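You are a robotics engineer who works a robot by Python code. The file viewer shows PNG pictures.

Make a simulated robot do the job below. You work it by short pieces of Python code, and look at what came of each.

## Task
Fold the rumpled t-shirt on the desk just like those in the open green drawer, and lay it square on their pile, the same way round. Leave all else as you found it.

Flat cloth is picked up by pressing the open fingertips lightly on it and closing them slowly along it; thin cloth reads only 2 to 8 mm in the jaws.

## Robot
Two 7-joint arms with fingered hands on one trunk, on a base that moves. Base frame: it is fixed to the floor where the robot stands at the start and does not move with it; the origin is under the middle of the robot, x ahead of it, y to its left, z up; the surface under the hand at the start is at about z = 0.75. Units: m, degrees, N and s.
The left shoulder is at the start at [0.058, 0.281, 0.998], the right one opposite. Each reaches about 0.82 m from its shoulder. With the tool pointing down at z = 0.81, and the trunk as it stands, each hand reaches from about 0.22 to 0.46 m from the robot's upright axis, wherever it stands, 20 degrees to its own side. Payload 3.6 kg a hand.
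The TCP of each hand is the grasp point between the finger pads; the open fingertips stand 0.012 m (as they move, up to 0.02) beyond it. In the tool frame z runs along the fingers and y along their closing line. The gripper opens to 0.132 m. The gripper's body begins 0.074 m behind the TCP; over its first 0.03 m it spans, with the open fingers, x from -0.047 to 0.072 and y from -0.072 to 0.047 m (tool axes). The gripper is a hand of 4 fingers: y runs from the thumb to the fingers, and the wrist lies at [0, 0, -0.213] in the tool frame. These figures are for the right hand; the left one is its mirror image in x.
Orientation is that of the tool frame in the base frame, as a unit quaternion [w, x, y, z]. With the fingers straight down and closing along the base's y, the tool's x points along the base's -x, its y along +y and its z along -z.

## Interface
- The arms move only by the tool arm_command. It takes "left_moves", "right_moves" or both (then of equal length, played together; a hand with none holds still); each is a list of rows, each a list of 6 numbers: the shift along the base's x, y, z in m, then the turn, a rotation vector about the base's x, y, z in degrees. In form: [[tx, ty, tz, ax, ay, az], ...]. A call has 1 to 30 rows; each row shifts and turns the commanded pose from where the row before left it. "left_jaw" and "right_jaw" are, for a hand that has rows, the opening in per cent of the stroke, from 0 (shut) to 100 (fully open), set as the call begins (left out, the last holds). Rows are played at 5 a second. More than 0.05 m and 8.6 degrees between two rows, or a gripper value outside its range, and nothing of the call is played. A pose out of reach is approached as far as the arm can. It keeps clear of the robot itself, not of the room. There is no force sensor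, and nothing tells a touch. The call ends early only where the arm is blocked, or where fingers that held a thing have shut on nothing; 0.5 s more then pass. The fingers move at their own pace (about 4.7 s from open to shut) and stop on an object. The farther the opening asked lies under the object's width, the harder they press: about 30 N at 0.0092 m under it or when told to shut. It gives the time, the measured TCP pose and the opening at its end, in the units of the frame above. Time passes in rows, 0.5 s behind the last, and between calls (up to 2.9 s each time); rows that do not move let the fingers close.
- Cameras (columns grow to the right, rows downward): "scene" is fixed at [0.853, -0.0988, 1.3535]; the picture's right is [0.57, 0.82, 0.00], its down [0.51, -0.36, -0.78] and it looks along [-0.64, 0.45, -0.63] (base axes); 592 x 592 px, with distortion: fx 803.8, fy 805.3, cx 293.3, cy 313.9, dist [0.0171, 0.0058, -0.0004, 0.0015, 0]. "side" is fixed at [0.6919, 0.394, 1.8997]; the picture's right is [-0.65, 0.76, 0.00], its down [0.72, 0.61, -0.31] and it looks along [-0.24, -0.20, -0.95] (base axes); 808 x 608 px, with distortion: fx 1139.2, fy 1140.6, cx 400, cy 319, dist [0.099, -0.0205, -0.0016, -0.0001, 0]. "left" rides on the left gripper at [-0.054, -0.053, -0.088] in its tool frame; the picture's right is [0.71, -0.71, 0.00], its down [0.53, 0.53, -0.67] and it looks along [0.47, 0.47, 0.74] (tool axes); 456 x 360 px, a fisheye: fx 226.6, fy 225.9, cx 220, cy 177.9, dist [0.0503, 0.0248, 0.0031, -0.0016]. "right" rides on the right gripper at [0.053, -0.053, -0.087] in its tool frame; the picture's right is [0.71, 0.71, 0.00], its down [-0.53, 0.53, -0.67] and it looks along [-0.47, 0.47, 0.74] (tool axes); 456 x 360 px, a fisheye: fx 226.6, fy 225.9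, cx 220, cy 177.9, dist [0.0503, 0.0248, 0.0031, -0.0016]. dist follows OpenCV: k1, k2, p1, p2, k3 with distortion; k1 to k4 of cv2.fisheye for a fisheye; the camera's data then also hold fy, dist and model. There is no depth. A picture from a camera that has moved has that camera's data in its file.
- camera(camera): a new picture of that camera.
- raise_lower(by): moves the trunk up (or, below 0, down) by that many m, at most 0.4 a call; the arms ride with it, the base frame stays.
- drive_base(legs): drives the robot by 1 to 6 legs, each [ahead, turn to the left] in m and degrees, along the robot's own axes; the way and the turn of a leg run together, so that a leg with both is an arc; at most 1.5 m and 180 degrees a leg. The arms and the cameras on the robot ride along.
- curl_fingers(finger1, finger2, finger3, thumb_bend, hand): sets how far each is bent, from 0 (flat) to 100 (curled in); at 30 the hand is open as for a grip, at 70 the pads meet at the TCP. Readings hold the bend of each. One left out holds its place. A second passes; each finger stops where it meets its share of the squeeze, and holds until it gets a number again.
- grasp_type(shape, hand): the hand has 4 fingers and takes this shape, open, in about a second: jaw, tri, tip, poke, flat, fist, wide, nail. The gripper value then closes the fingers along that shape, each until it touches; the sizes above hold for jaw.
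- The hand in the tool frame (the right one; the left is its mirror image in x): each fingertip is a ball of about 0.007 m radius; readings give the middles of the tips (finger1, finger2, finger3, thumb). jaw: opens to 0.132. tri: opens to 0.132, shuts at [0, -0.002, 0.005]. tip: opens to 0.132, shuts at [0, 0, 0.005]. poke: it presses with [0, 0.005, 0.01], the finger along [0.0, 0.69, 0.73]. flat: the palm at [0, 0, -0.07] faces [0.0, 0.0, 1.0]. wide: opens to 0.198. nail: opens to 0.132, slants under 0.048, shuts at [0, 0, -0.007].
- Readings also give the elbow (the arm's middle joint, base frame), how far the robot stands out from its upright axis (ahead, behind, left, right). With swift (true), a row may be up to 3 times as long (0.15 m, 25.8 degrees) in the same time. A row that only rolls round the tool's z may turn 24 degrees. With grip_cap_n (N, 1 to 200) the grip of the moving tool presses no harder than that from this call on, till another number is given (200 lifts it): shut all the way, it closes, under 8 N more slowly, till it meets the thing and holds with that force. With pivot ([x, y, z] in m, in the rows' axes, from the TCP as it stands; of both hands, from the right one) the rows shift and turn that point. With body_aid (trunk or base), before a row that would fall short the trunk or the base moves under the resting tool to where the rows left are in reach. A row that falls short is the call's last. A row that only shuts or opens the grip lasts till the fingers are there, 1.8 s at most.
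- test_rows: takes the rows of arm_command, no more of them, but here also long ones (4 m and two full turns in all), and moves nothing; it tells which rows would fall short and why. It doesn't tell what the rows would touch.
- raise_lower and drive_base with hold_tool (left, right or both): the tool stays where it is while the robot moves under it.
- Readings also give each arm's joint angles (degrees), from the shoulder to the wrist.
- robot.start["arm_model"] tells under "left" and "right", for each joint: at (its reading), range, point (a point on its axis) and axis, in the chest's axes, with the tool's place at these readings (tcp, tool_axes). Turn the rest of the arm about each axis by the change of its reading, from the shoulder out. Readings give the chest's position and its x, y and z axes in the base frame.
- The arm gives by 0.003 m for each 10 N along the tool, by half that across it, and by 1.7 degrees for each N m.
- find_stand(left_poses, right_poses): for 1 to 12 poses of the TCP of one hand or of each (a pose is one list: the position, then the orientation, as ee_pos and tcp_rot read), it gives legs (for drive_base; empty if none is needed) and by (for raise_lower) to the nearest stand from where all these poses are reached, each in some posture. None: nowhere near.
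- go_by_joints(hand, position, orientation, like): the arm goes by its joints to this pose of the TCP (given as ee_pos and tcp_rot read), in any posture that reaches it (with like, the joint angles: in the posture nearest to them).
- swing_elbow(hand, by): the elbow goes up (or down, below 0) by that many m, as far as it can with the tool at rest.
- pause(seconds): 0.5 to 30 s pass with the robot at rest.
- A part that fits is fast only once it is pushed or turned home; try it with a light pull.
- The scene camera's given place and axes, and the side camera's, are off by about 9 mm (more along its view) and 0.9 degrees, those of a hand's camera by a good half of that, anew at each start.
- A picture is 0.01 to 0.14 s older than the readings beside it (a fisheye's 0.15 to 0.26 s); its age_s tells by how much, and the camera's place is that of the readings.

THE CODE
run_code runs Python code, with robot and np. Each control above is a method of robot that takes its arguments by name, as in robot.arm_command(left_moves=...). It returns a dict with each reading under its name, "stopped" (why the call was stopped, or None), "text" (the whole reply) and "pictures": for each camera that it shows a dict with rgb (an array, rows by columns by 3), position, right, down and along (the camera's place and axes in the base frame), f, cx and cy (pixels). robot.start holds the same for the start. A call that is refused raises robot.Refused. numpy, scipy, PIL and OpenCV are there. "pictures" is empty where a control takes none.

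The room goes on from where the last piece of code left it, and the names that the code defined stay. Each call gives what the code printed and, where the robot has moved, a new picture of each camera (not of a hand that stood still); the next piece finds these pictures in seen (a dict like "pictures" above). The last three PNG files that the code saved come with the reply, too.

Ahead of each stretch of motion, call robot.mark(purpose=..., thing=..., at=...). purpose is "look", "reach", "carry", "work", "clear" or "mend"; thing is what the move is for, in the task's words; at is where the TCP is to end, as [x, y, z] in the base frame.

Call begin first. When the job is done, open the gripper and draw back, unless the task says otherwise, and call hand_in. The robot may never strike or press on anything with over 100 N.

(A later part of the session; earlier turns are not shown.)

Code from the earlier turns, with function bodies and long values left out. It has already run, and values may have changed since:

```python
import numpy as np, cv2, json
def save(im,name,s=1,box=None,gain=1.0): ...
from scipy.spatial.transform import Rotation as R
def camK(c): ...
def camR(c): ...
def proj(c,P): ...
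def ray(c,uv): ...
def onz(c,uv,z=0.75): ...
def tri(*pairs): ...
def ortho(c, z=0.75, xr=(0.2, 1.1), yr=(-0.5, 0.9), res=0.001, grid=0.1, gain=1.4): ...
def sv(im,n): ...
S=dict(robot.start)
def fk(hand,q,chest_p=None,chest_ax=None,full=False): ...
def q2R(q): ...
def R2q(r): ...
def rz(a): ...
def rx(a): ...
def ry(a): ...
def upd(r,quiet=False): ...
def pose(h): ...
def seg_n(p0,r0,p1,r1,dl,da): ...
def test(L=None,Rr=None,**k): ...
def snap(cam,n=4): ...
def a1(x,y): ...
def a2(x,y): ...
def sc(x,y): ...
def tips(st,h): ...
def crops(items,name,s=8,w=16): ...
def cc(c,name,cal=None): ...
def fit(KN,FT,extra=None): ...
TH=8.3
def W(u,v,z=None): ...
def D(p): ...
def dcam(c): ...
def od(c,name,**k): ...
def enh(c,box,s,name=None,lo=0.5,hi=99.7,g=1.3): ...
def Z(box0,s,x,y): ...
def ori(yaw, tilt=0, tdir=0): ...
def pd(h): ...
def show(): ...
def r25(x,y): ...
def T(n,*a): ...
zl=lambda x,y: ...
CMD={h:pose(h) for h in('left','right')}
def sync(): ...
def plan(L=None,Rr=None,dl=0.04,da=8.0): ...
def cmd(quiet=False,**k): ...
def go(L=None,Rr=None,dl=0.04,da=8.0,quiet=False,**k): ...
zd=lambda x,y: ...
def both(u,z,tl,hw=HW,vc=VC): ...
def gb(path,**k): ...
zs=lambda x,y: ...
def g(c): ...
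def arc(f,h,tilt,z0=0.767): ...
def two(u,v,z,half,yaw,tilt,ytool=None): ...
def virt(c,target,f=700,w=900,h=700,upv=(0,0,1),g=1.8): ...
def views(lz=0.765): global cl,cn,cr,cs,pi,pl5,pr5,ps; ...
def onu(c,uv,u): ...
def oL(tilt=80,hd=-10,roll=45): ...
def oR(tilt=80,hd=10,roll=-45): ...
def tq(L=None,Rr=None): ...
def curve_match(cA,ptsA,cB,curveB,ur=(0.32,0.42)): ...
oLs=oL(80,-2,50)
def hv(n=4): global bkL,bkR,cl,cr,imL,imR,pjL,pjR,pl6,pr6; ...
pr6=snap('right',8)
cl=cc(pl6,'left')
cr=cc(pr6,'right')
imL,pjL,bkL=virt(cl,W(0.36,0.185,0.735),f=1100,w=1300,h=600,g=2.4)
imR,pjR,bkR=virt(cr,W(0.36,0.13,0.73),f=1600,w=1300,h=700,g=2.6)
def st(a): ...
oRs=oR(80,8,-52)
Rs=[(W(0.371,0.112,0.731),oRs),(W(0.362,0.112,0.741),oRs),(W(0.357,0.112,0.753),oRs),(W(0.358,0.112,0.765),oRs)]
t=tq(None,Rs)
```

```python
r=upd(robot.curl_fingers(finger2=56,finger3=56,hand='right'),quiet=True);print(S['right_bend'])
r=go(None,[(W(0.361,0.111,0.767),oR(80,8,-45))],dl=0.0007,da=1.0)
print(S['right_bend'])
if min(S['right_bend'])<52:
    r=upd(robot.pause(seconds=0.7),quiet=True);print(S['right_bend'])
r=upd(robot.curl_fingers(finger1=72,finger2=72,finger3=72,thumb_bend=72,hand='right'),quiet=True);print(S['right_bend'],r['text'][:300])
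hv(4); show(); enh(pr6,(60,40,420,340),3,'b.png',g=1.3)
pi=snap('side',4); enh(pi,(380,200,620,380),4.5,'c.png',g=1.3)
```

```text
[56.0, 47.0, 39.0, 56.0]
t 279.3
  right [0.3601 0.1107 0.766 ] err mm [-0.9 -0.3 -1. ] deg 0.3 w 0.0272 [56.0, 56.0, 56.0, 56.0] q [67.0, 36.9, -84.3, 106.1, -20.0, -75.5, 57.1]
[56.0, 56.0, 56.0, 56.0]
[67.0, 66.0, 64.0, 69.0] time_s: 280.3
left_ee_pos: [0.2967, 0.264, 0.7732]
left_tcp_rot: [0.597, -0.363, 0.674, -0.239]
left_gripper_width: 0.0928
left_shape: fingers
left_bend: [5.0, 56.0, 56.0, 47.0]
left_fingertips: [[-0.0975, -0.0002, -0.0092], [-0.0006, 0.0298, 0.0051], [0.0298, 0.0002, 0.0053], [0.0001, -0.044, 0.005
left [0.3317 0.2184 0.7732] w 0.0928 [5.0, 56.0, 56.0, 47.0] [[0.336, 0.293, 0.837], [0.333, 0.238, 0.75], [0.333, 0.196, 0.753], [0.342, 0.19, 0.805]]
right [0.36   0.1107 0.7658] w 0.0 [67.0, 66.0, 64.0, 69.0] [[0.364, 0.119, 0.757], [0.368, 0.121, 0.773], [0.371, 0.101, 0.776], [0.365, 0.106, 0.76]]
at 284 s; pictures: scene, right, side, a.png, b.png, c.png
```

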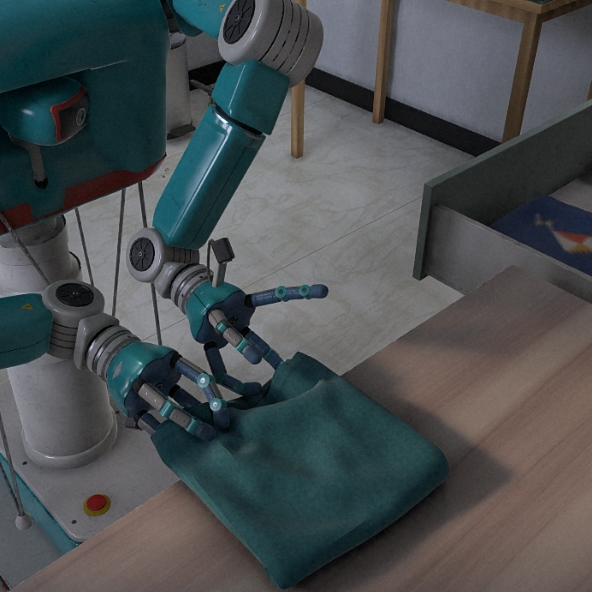

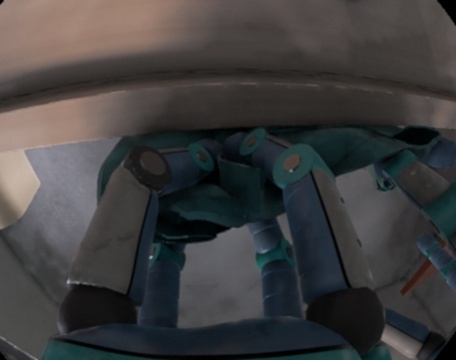

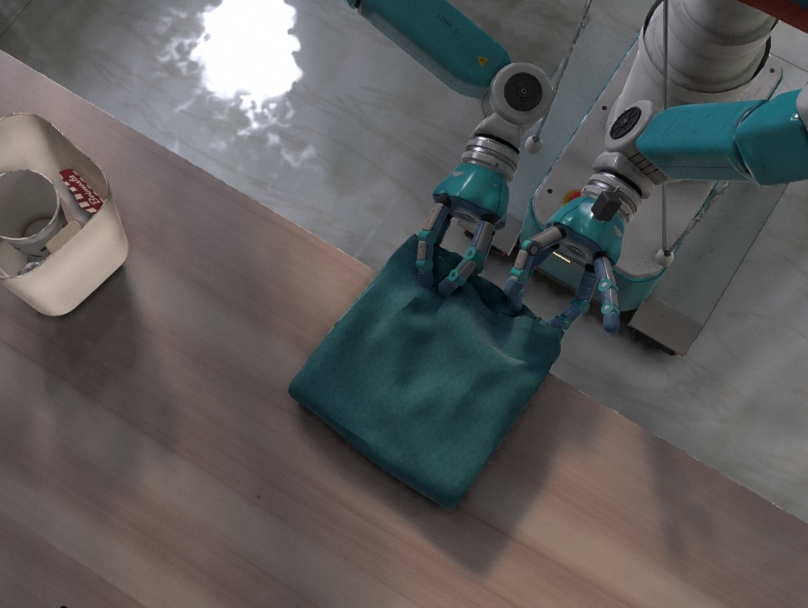

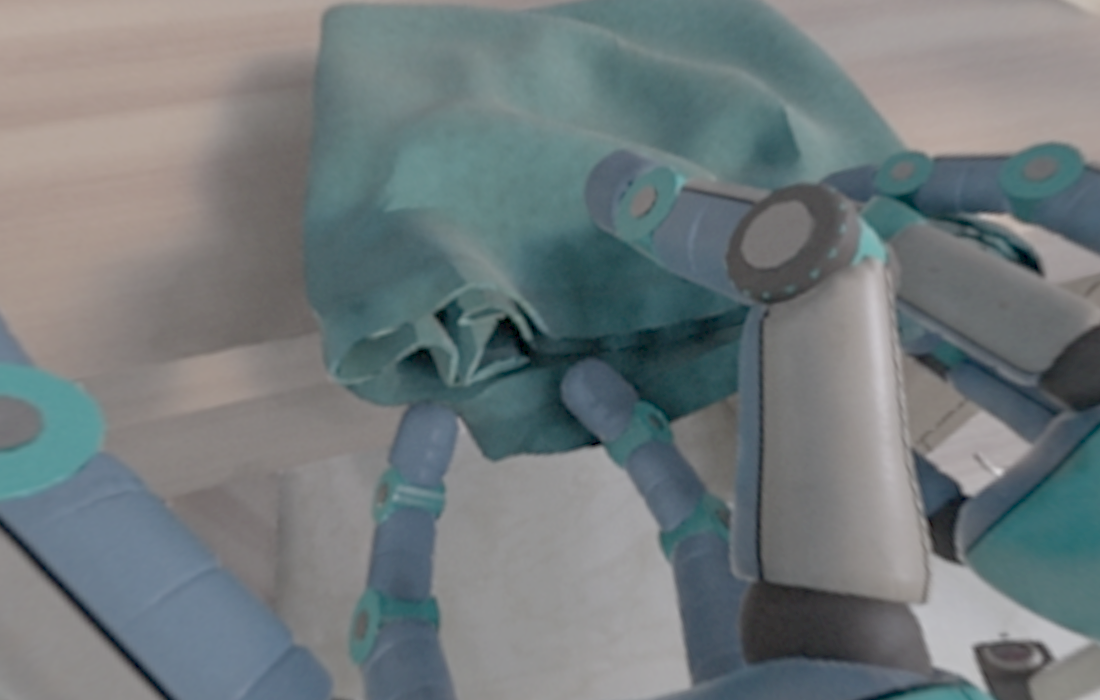

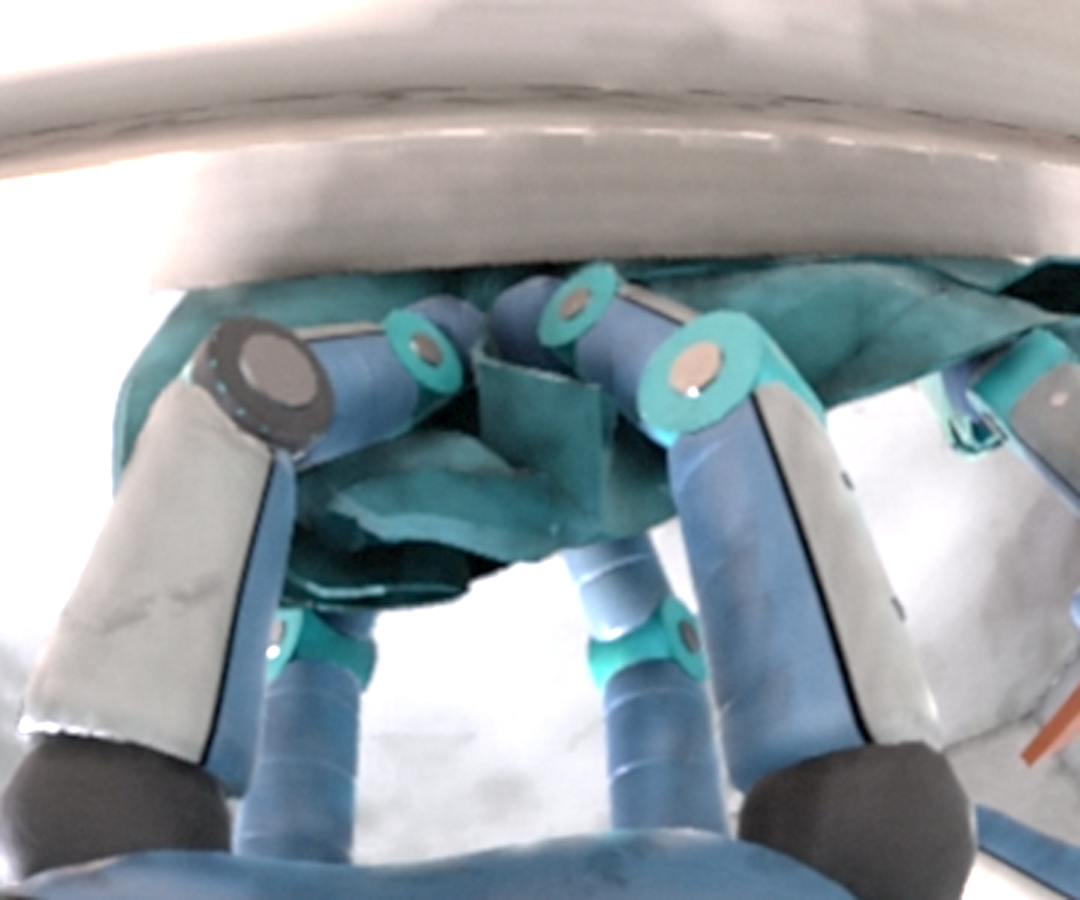

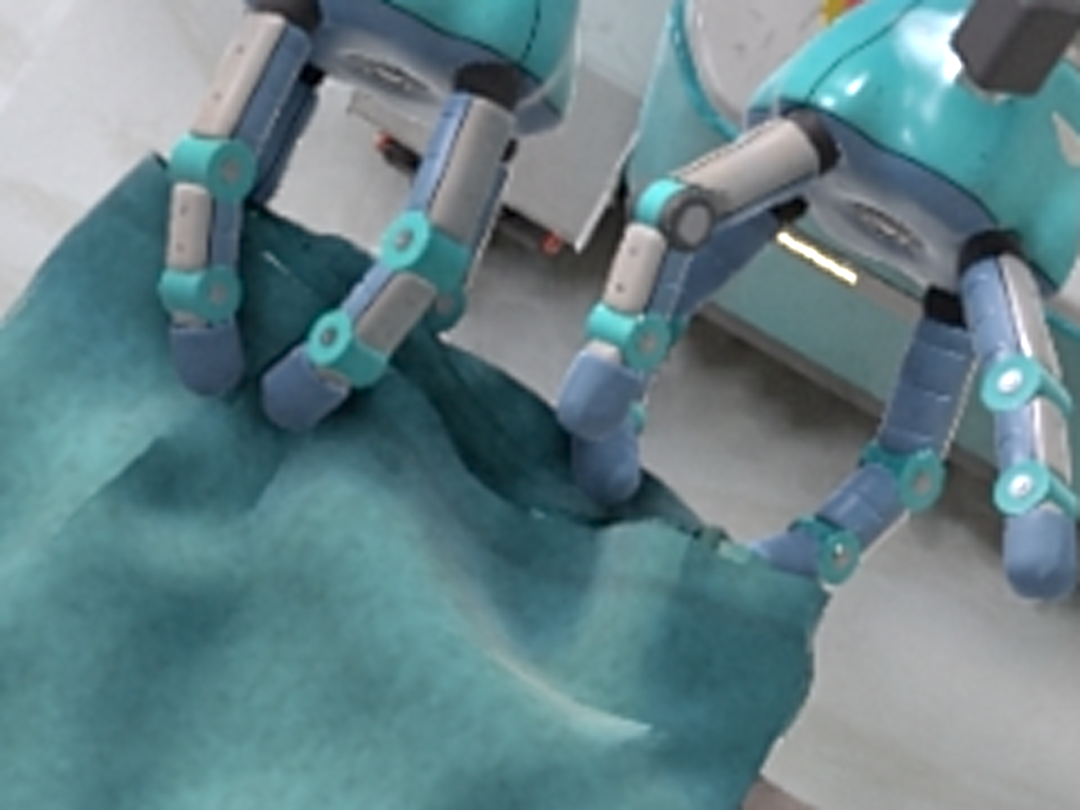

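```python
cs=cc(pi,'side')
Sc=[np.array(p)/4.5+[380,200] for p in [(440,330),(500,362),(560,402),(640,465),(670,492),(700,525),(740,550)]]
def curve_matchz(cA,ptsA,cB,curveB,zr=(0.69,0.79)):
    Hd=np.concatenate([np.linspace(curveB[i],curveB[i+1],30) for i in range(len(curveB)-1)])
    for p in ptsA:
        best=None
        for z in np.arange(zr[0],zr[1],0.0005):
            X=onz(cA,[p],z);q=proj(cB,X)[0];d=np.linalg.norm(Hd-q,axis=1).min()
            if best is None or d<best[0]: best=(d,D(X)[0])
        print('  ',round(best[0],1),best[1].round(3))
curve_matchz(cl,[bkL(p) for p in [(460,412),(492,459),(550,453),(600,446),(680,420),(738,397)]],cs,Sc)
print('desk edge L',[onu(cl,bkL(p),0.378).round(3).tolist() for p in [(200,353),(200,415)]], D(onz(cl,[bkL((200,353))],0.752)).round(3))
enh(pr6,(300,80,456,220),7,'a.png',g=1.3)
```

```text
2.8 [0.332 0.231 0.754]
   0.1 [0.326 0.225 0.737]
   0.1 [0.324 0.21  0.737]
   0.2 [0.322 0.196 0.739]
   0.0 [0.321 0.175 0.745]
   0.2 [0.321 0.159 0.749]
desk edge L [[0.378, 0.301, 0.745], [0.378, 0.315, 0.717]] [[0.371 0.297 0.752]]
at 284 s; pictures: a.png
```

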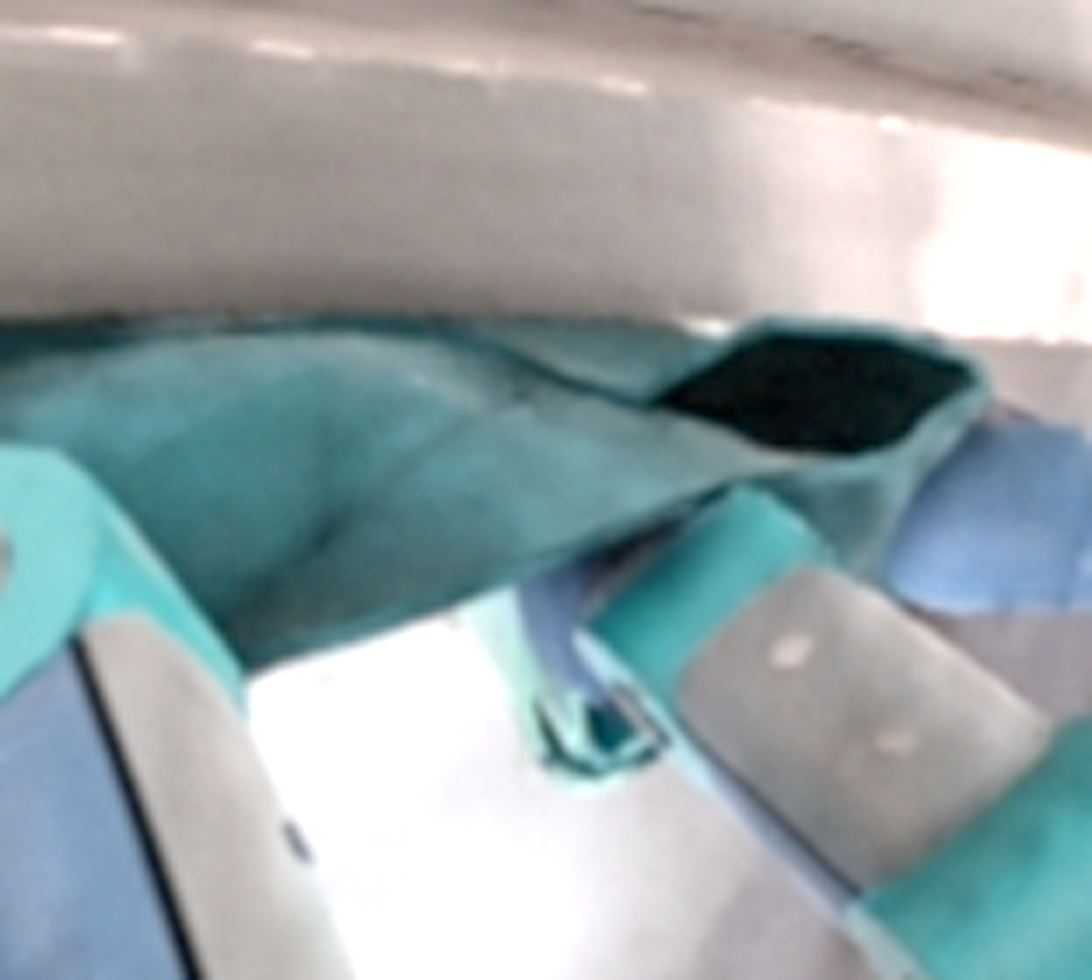

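```python
robot.mark(purpose='mend',thing='collar end of the folded t-shirt',at=[float(x) for x in W(0.358,0.218,0.766)])
r=upd(robot.curl_fingers(thumb_bend=25,hand='left'),quiet=True)
Lw=[(W(0.308,0.219,0.768),oLs),(W(0.303,0.22,0.745),oLs),(W(0.311,0.22,0.726),oLs)]
t=tq(Lw+[(W(0.365,0.22,0.728),oLs),(W(0.358,0.22,0.766),oLs)]);print(t)
if t.startswith('every'):
    r=go(Lw,None,dl=0.009)
    hv(4); show(); enh(pr6,(260,30,456,220),5,'b.png',g=1.3)
    pi=snap('side',4); enh(pi,(380,200,620,380),4.5,'c.png',g=1.3)
```

```text
every row is in reach
t 288.3
  left [0.312  0.2203 0.7267] err mm [1.  0.3 0.7] deg 0.2 w 0.1098 [5.0, 56.0, 56.0, 32.0] q [104.1, 5.7, -130.0, 98.5, -161.2, 94.2, 111.1]
left [0.312  0.2203 0.7267] w 0.1098 [5.0, 56.0, 56.0, 32.0] [[0.316, 0.295, 0.79], [0.314, 0.24, 0.704], [0.313, 0.198, 0.707], [0.324, 0.17, 0.785]]
right [0.36   0.1107 0.7659] w 0.0 [67.0, 66.0, 64.0, 69.0] [[0.364, 0.119, 0.757], [0.368, 0.121, 0.773], [0.371, 0.101, 0.775], [0.365, 0.106, 0.76]]
at 288 s; pictures: scene, left, side, a.png, b.png, c.png
```

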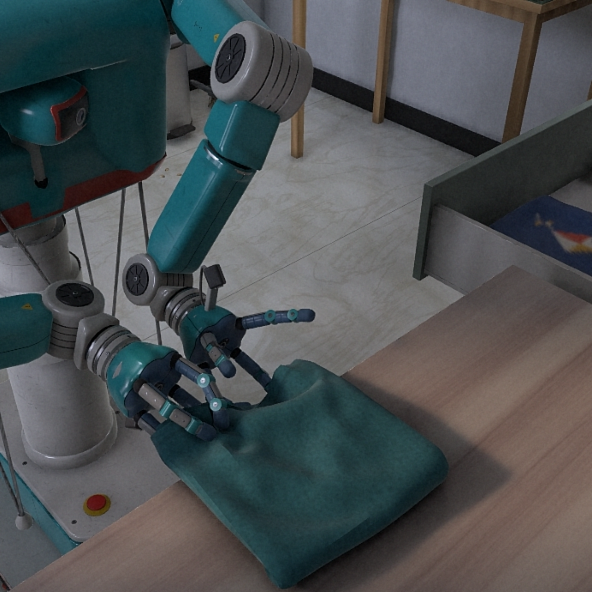

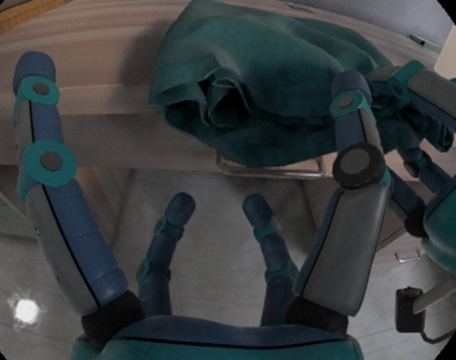

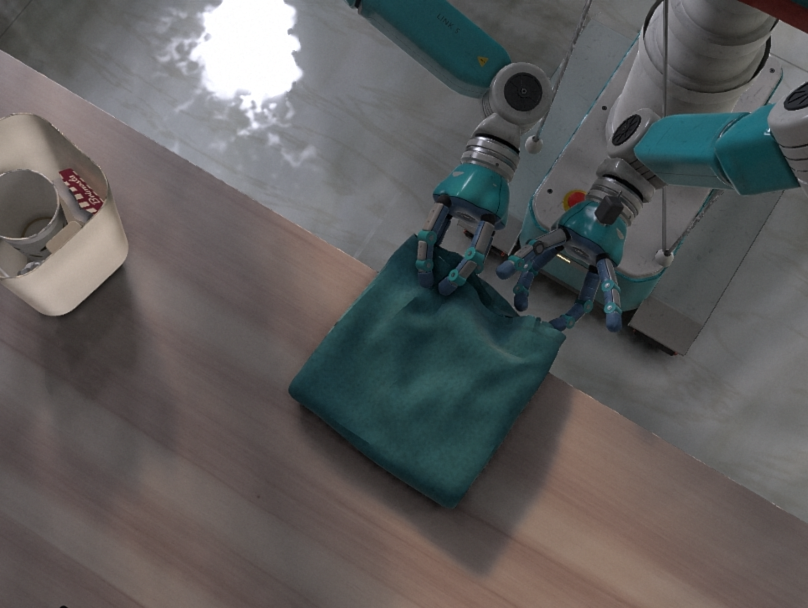

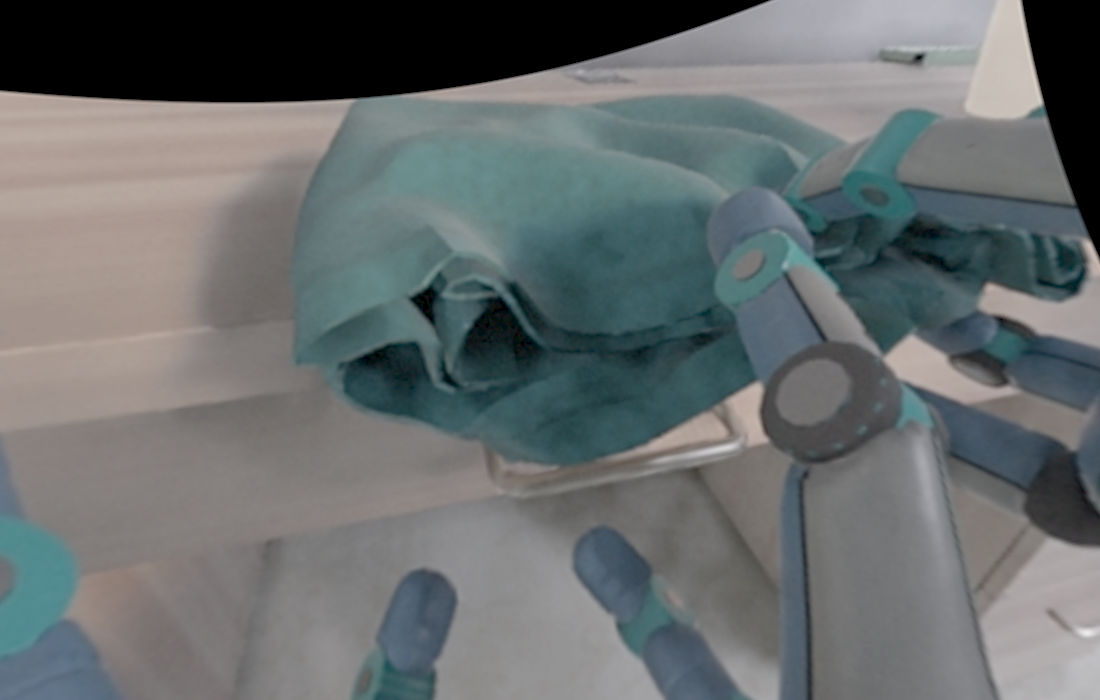

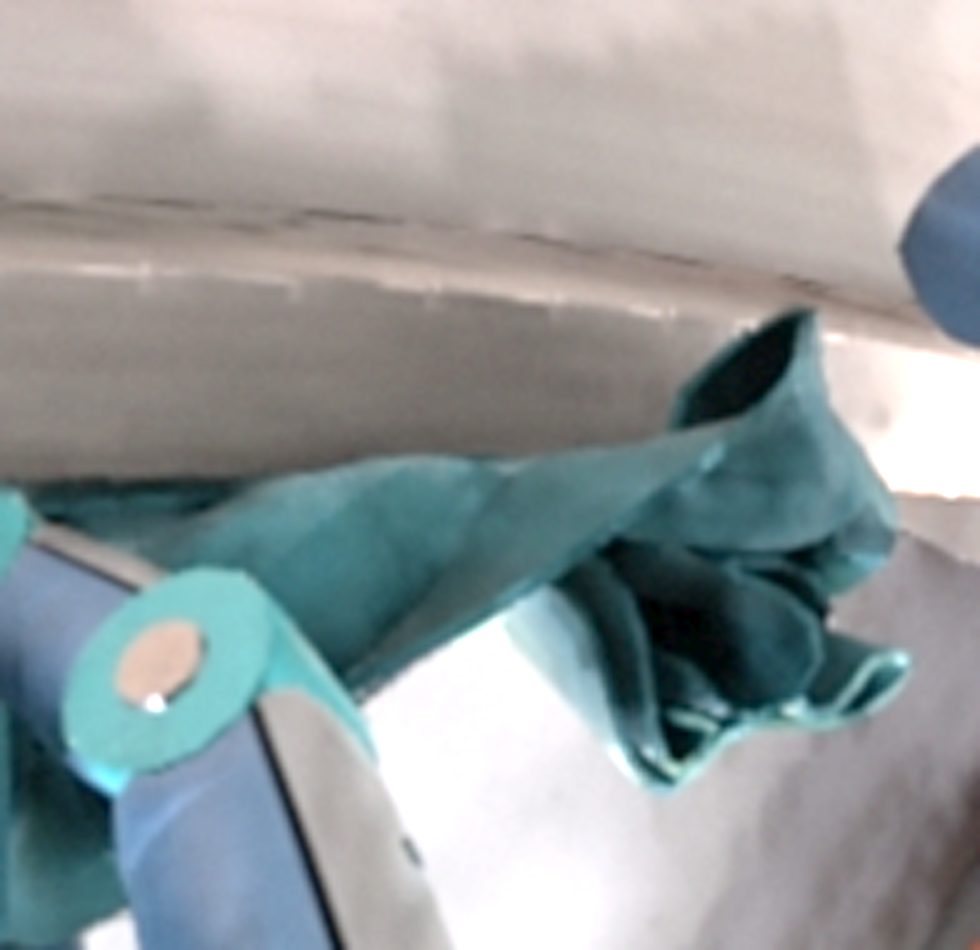

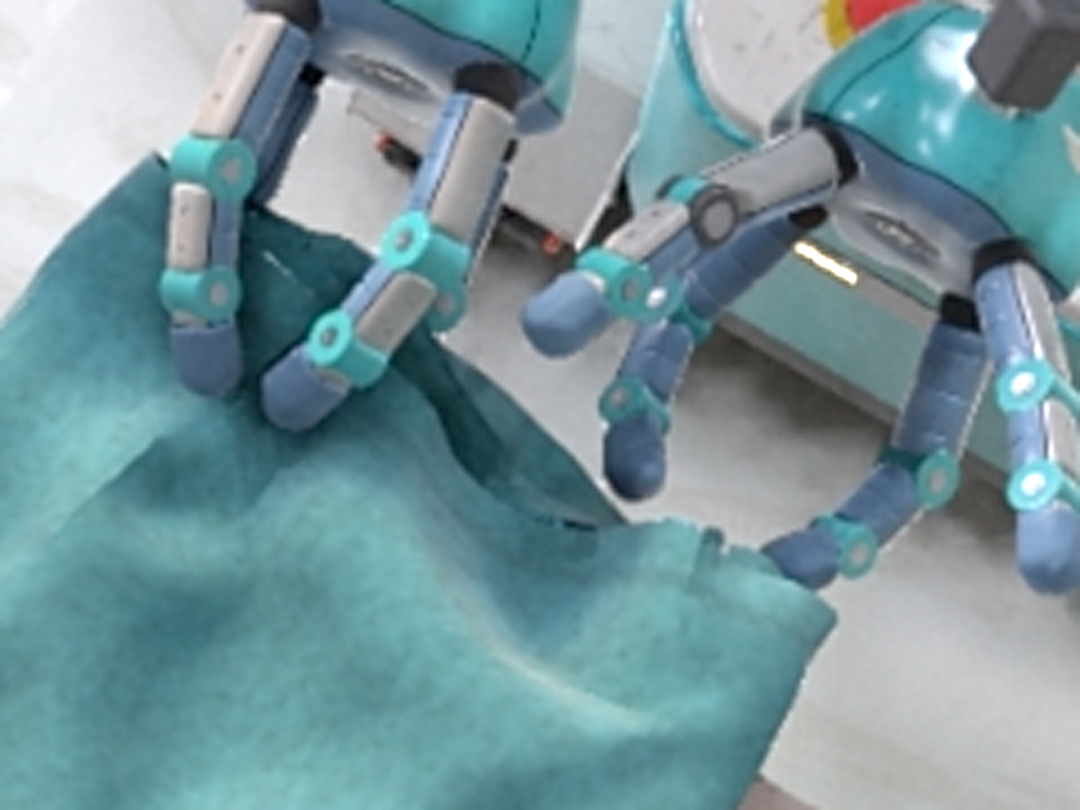

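```python
Lc=[bkL(p) for p in [(335,385),(350,405),(420,425),(480,442),(510,458),(560,464),(620,450),(690,420),(760,382)]]
curve_match(cr,[np.array(p)/5+[260,30] for p in [(810,310),(830,400),(893,520),(720,430),(600,550),(500,615)]],cl,Lc,ur=(0.30,0.40))
for p in [(350,405),(420,425),(480,442),(510,458),(560,464),(620,450)]: print('L',p,[onu(cl,bkL(p),u).round(3).tolist() for u in (0.335,0.345,0.355)])
print([onu(cr,(422,92),u).round(3).tolist() for u in (0.335,0.345,0.355)])
# where the right camera sees the left outer fingertip
print(proj(cr,tips(S,'left')).round(1))
```

```text
0.4 [0.332 0.191 0.719]
   0.5 [0.327 0.189 0.726]
   0.2 [0.32  0.193 0.733]
   0.4 [0.328 0.177 0.729]
   0.5 [0.325 0.164 0.738]
   2.2 [0.325 0.156 0.743]
L (350, 405) [[0.335, 0.25, 0.745], [0.345, 0.253, 0.737], [0.355, 0.255, 0.73]]
L (420, 425) [[0.335, 0.237, 0.737], [0.345, 0.238, 0.728], [0.355, 0.239, 0.719]]
L (480, 442) [[0.335, 0.224, 0.728], [0.345, 0.223, 0.718], [0.355, 0.223, 0.709]]
L (510, 458) [[0.335, 0.217, 0.721], [0.345, 0.215, 0.71], [0.355, 0.214, 0.7]]
L (560, 464) [[0.335, 0.203, 0.715], [0.345, 0.201, 0.704], [0.355, 0.198, 0.693]]
L (620, 450) [[0.335, 0.187, 0.717], [0.345, 0.182, 0.706], [0.355, 0.178, 0.695]]
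[[0.335, 0.194, 0.72], [0.345, 0.208, 0.721], [0.355, 0.223, 0.722]]
[[481.5 213.3]
 [518.6  83.2]
 [481.9  74.5]
 [355.5 234.6]]
at 288 s; pictures: none, as the robot has not moved
```

```python
Lw=[(W(0.322,0.22,0.7165),oLs),(W(0.347,0.22,0.7175),oLs),(W(0.368,0.22,0.725),oLs),(W(0.365,0.22,0.733),oLs),(W(0.357,0.22,0.741),oLs),(W(0.354,0.22,0.753),oLs),(W(0.356,0.22,0.766),oL(80,-2,46))]
t=tq(Lw);print(t)
if t.startswith('every'):
    r=go(Lw,None,dl=0.007)
    hv(4); show(); enh(pr6,(260,30,456,220),5,'b.png',g=1.3)
    pi=snap('side',4); enh(pi,(380,200,620,380),4.5,'c.png',g=1.3)
```

```text
every row is in reach
t 293.3
  left [0.3566 0.22   0.7664] err mm [0.6 0.  0.4] deg 0.3 w 0.1098 [5.0, 56.0, 56.0, 32.0] q [110.0, 9.6, -130.0, 96.4, -159.7, 85.3, 105.5]
left [0.3566 0.22   0.7664] w 0.1098 [5.0, 56.0, 56.0, 32.0] [[0.362, 0.29, 0.834], [0.359, 0.241, 0.745], [0.357, 0.199, 0.745], [0.367, 0.166, 0.821]]
right [0.3599 0.1106 0.7659] w 0.0 [67.0, 66.0, 64.0, 69.0] [[0.364, 0.119, 0.757], [0.368, 0.121, 0.773], [0.371, 0.101, 0.775], [0.365, 0.106, 0.76]]
at 293 s; pictures: scene, left, side, a.png, b.png, c.png
```

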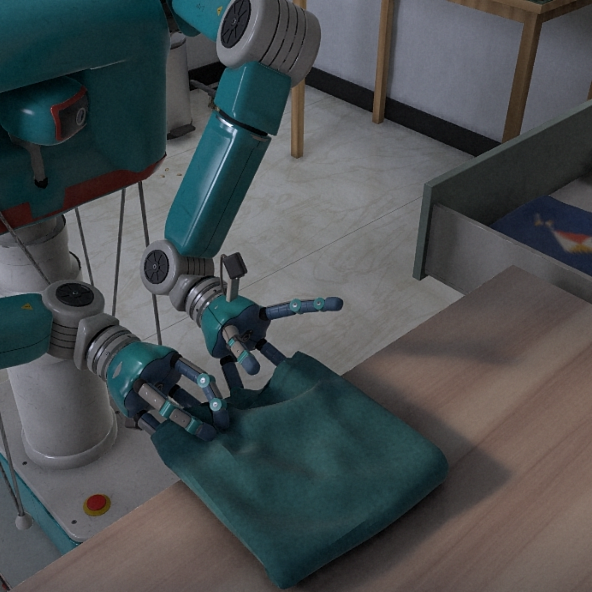

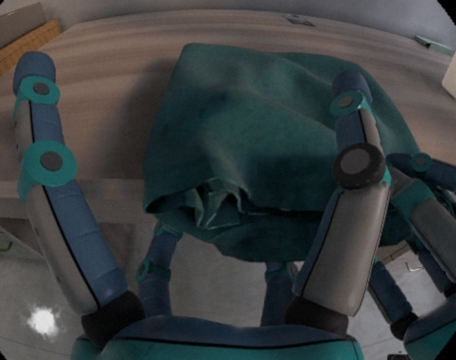

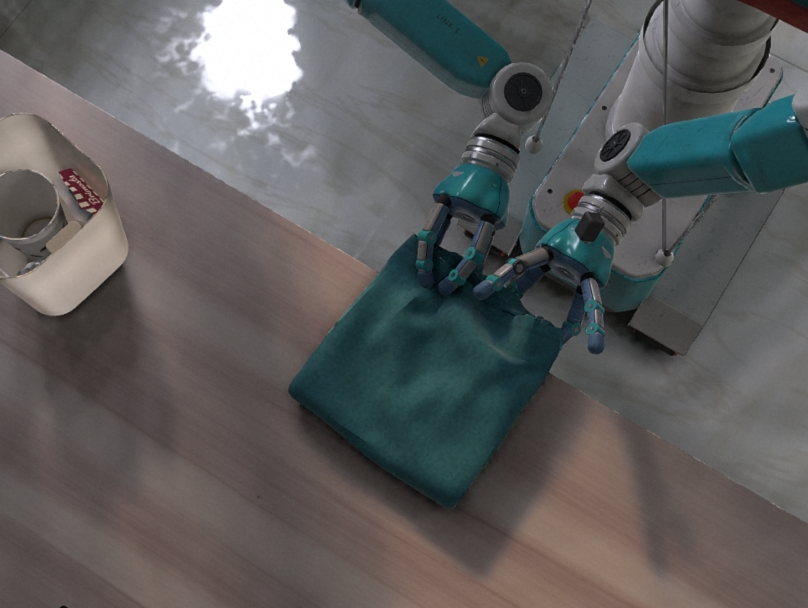

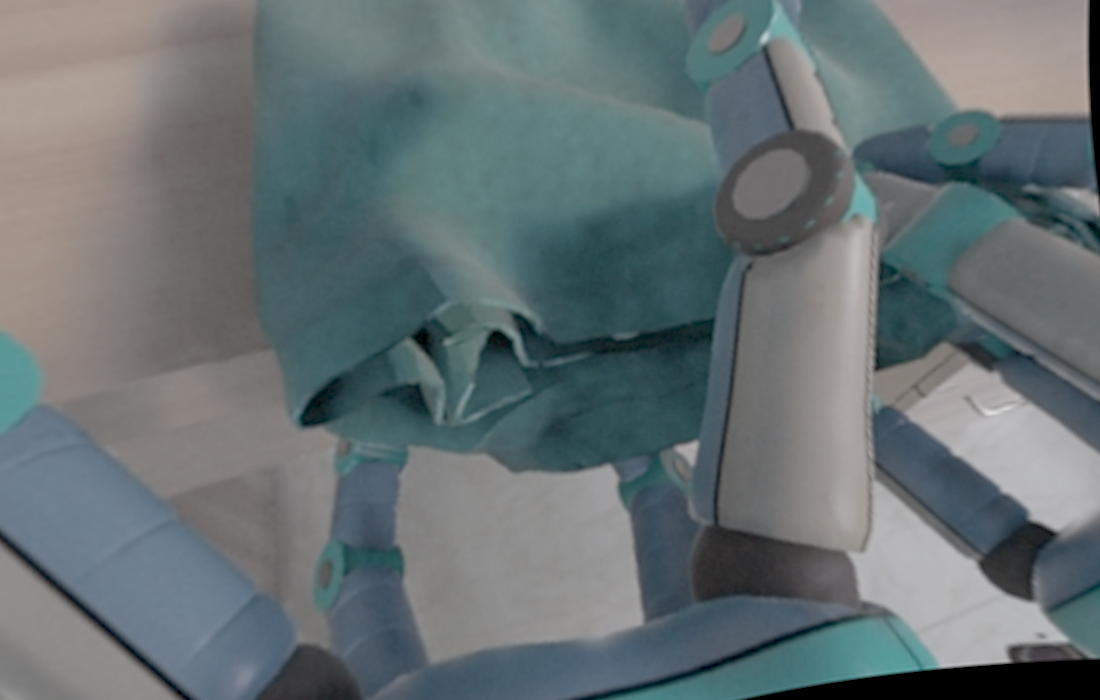

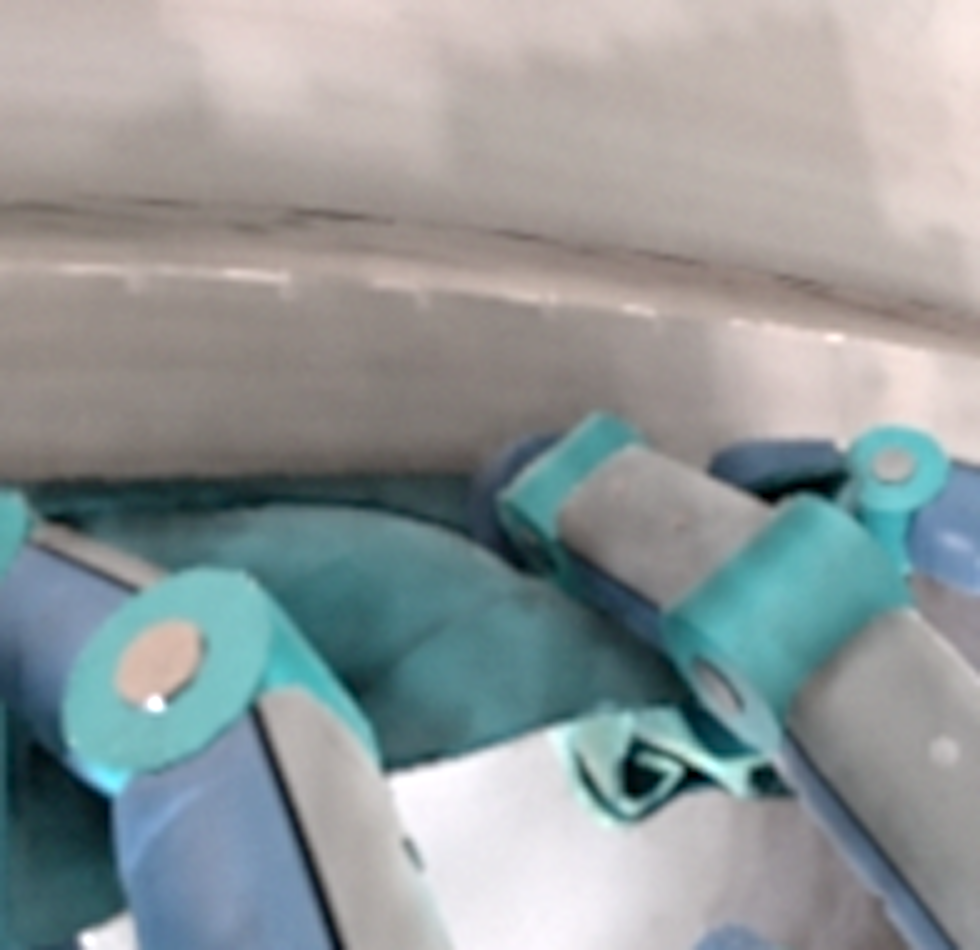

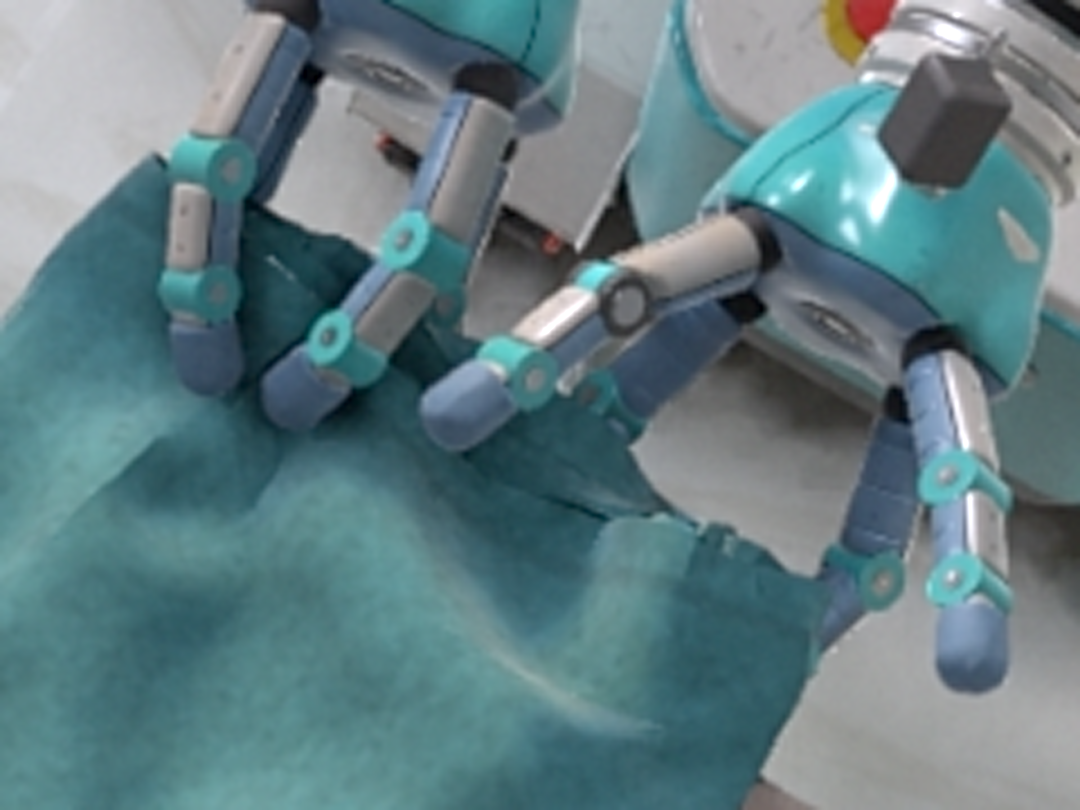

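```python
robot.mark(purpose='reach',thing='collar end of the folded t-shirt',at=[float(x) for x in W(0.362,0.219,0.769)])
r=upd(robot.curl_fingers(finger1=56,thumb_bend=56,hand='left'),quiet=True);print(S['left_bend'])
r=go([(W(0.362,0.219,0.769),oL(80,-2,45))],None,dl=0.0009,da=1.0)
if min(S['left_bend'])<52:
    r=upd(robot.pause(seconds=0.7),quiet=True);print(S['left_bend'])
r=upd(robot.curl_fingers(finger1=72,finger2=72,finger3=72,thumb_bend=72,hand='left'),quiet=True);print(S['left_bend'])
hv(4); show(); enh(pr6,(200,30,456,260),4,'b.png',g=1.3)
pi=snap('side',4); sv(od(pi,'side',z=0.77,xr=(0.28,0.60),yr=(0.0,0.32),res=0.00035,gain=1.7,grid=0.05),'c.png')
```

```text
[45.0, 56.0, 56.0, 56.0]
t 296.3
  left [0.3629 0.2191 0.7692] err mm [0.9 0.1 0.2] deg 0.2 w 0.0272 [56.0, 56.0, 56.0, 56.0] q [110.3, 9.6, -130.1, 95.3, -159.4, 84.2, 104.1]
[65.0, 63.0, 63.0, 69.0]
left [0.363  0.2188 0.7697] w 0.0007 [65.0, 63.0, 63.0, 69.0] [[0.372, 0.229, 0.778], [0.369, 0.229, 0.758], [0.368, 0.207, 0.758], [0.369, 0.213, 0.774]]
right [0.36   0.1108 0.7659] w 0.0 [67.0, 66.0, 64.0, 69.0] [[0.364, 0.119, 0.757], [0.368, 0.121, 0.773], [0.371, 0.101, 0.775], [0.365, 0.106, 0.76]]
at 302 s; pictures: scene, left, side, a.png, b.png, c.png
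```

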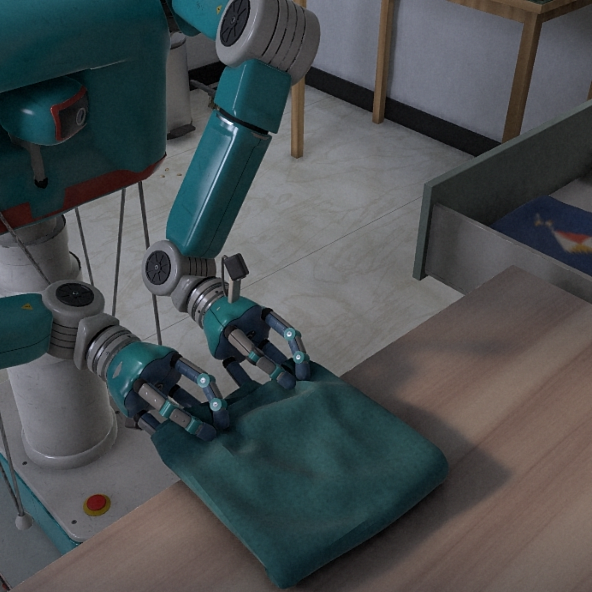

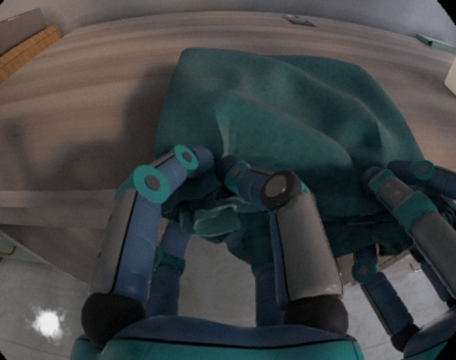

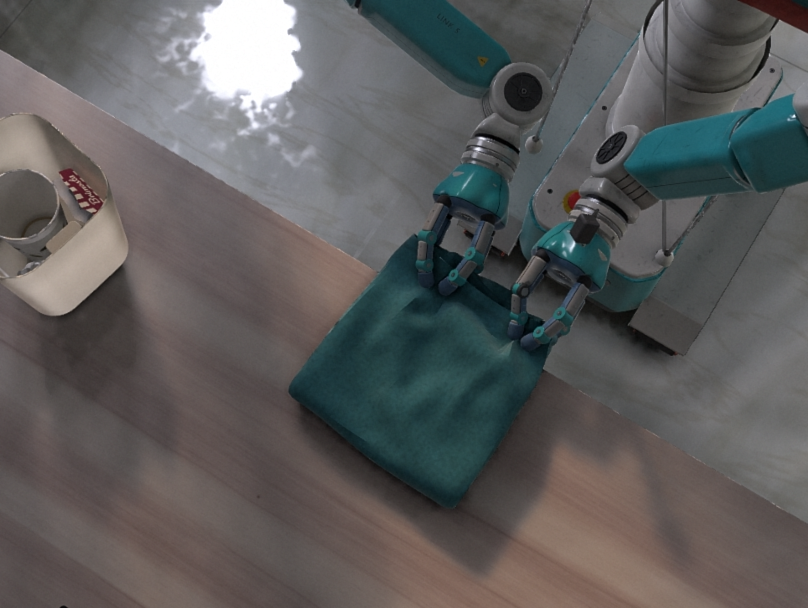

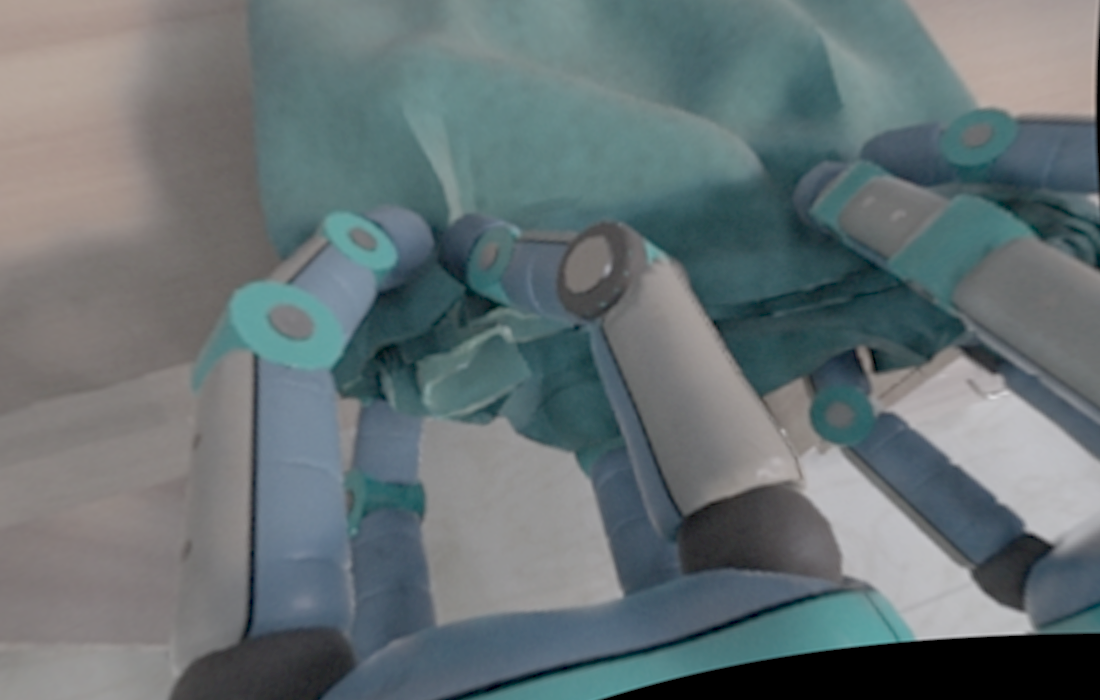

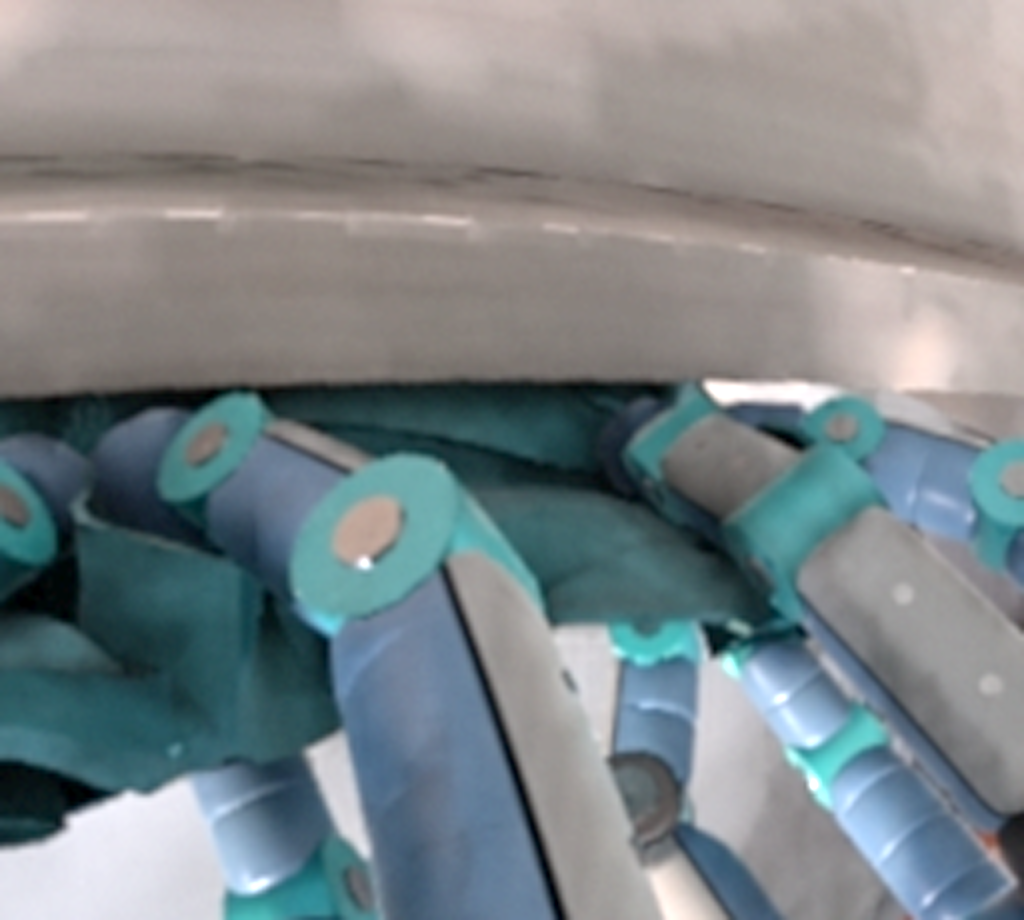

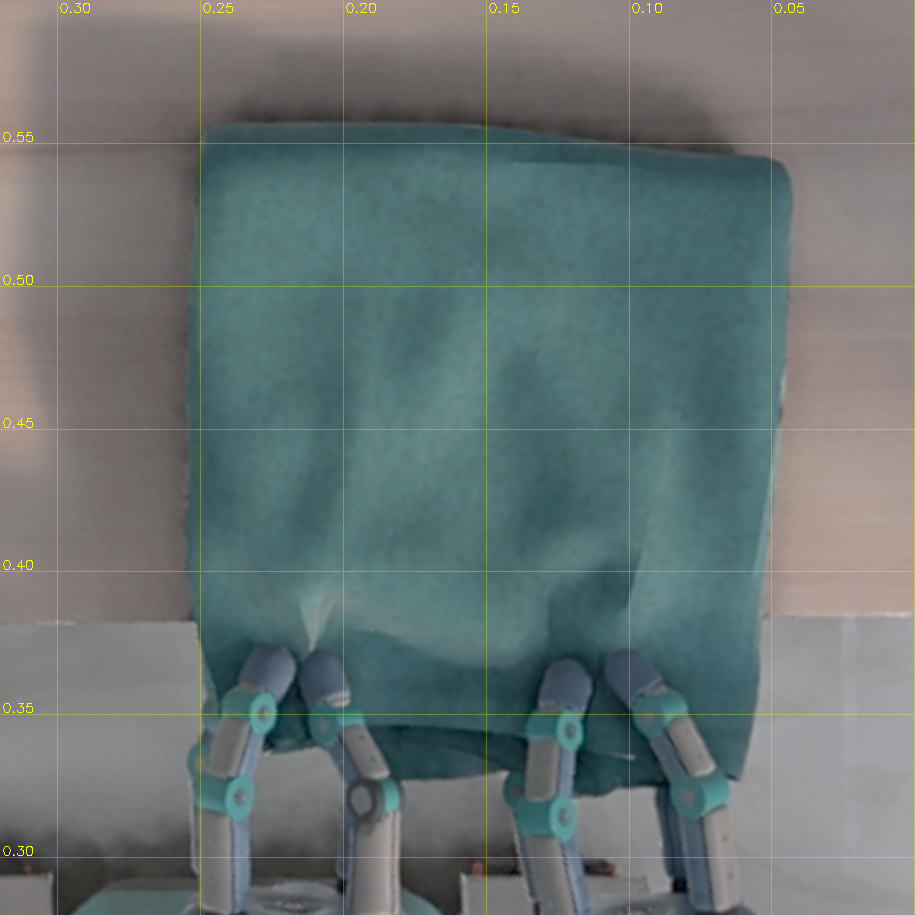

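```python
sync()
G0={h:(D(CMD[h][0]).copy(),CMD[h][1]) for h in CMD}
print(G0['left'][0],G0['right'][0])
RL0=oL(80,-2,45);RR0=oR(80,8,-45)
def hold(u,v,z,tilt,half=0.0545,dz=0.0,yaw=0.0):
    # both hands as one rigid body; tilt 80 = as gripped; dz>0 raises the left; yaw about z
    Q=rz(TH)*rz(yaw)*R.from_rotvec([0,np.radians(80-tilt),0])*rz(-TH)
    d=rz(yaw).apply([0,half,0])
    return (W(u+d[0],v+d[1],z+dz/2),Q*RL0),(W(u-d[0],v-d[1],z-dz/2),Q*RR0)
pts=[hold(0.362,0.165,0.80,74),hold(0.366,0.165,0.87,55),hold(0.362,0.167,0.945,38),hold(0.335,0.172,0.995,28),hold(0.29,0.18,1.005,24)]
print(D(pts[-1][0][1].apply([0,0,1])).round(2),D(pts[-1][1][1].apply([0,0,1])).round(2))
Lw=[p[0] for p in pts];Rw=[p[1] for p in pts]
t=tq(Lw,Rw);print(t)
if t.startswith('every'):
    robot.mark(purpose='carry',thing='folded t-shirt to the pile in the green drawer',at=[float(x) for x in W(0.41,0.94,0.69)])
    r=go(Lw[:2],Rw[:2],dl=0.014,da=4)
    pl6=snap('left',3);pr6=snap('right',3)
    sv(np.hstack([enh(pl6,(0,0,456,360),1.7,g=1.4),enh(pr6,(0,0,456,360),1.7,g=1.4)]),'a.png')
    ps=snap('scene',4); enh(ps,(110,230,500,592),2.6,'b.png',g=1.3); show()
```

```text
[0.36298603 0.21879239 0.7697    ] [0.35996464 0.11079739 0.7659    ]
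[ 0.41 -0.03 -0.91] [ 0.4   0.14 -0.91]
every row is in reach
t 304.6
  left [0.3662 0.2196 0.8702] err mm [0.2 0.1 0.2] deg 0.2 w 0.0003 [65.0, 63.0, 63.0, 69.0] q [127.5, 26.8, -118.5, 100.9, -126.8, 57.1, 76.8]
  right [0.3669 0.1104 0.8703] err mm [ 0.9 -0.1  0.3] deg 0.3 w 0.0 [67.0, 66.0, 64.0, 69.0] q [83.9, 44.0, -69.5, 110.6, 32.6, -76.7, 38.6]
left [0.3662 0.2196 0.8702] w 0.0003 [65.0, 63.0, 63.0, 69.0] [[0.377, 0.229, 0.874], [0.367, 0.231, 0.856], [0.366, 0.208, 0.857], [0.373, 0.214, 0.872]]
right [0.3669 0.1104 0.8703] w 0.0 [67.0, 66.0, 64.0, 69.0] [[0.367, 0.119, 0.861], [0.376, 0.12, 0.873], [0.381, 0.101, 0.874], [0.369, 0.105, 0.862]]
at 310 s; pictures: scene, right, left, side, a.png, b.png
```

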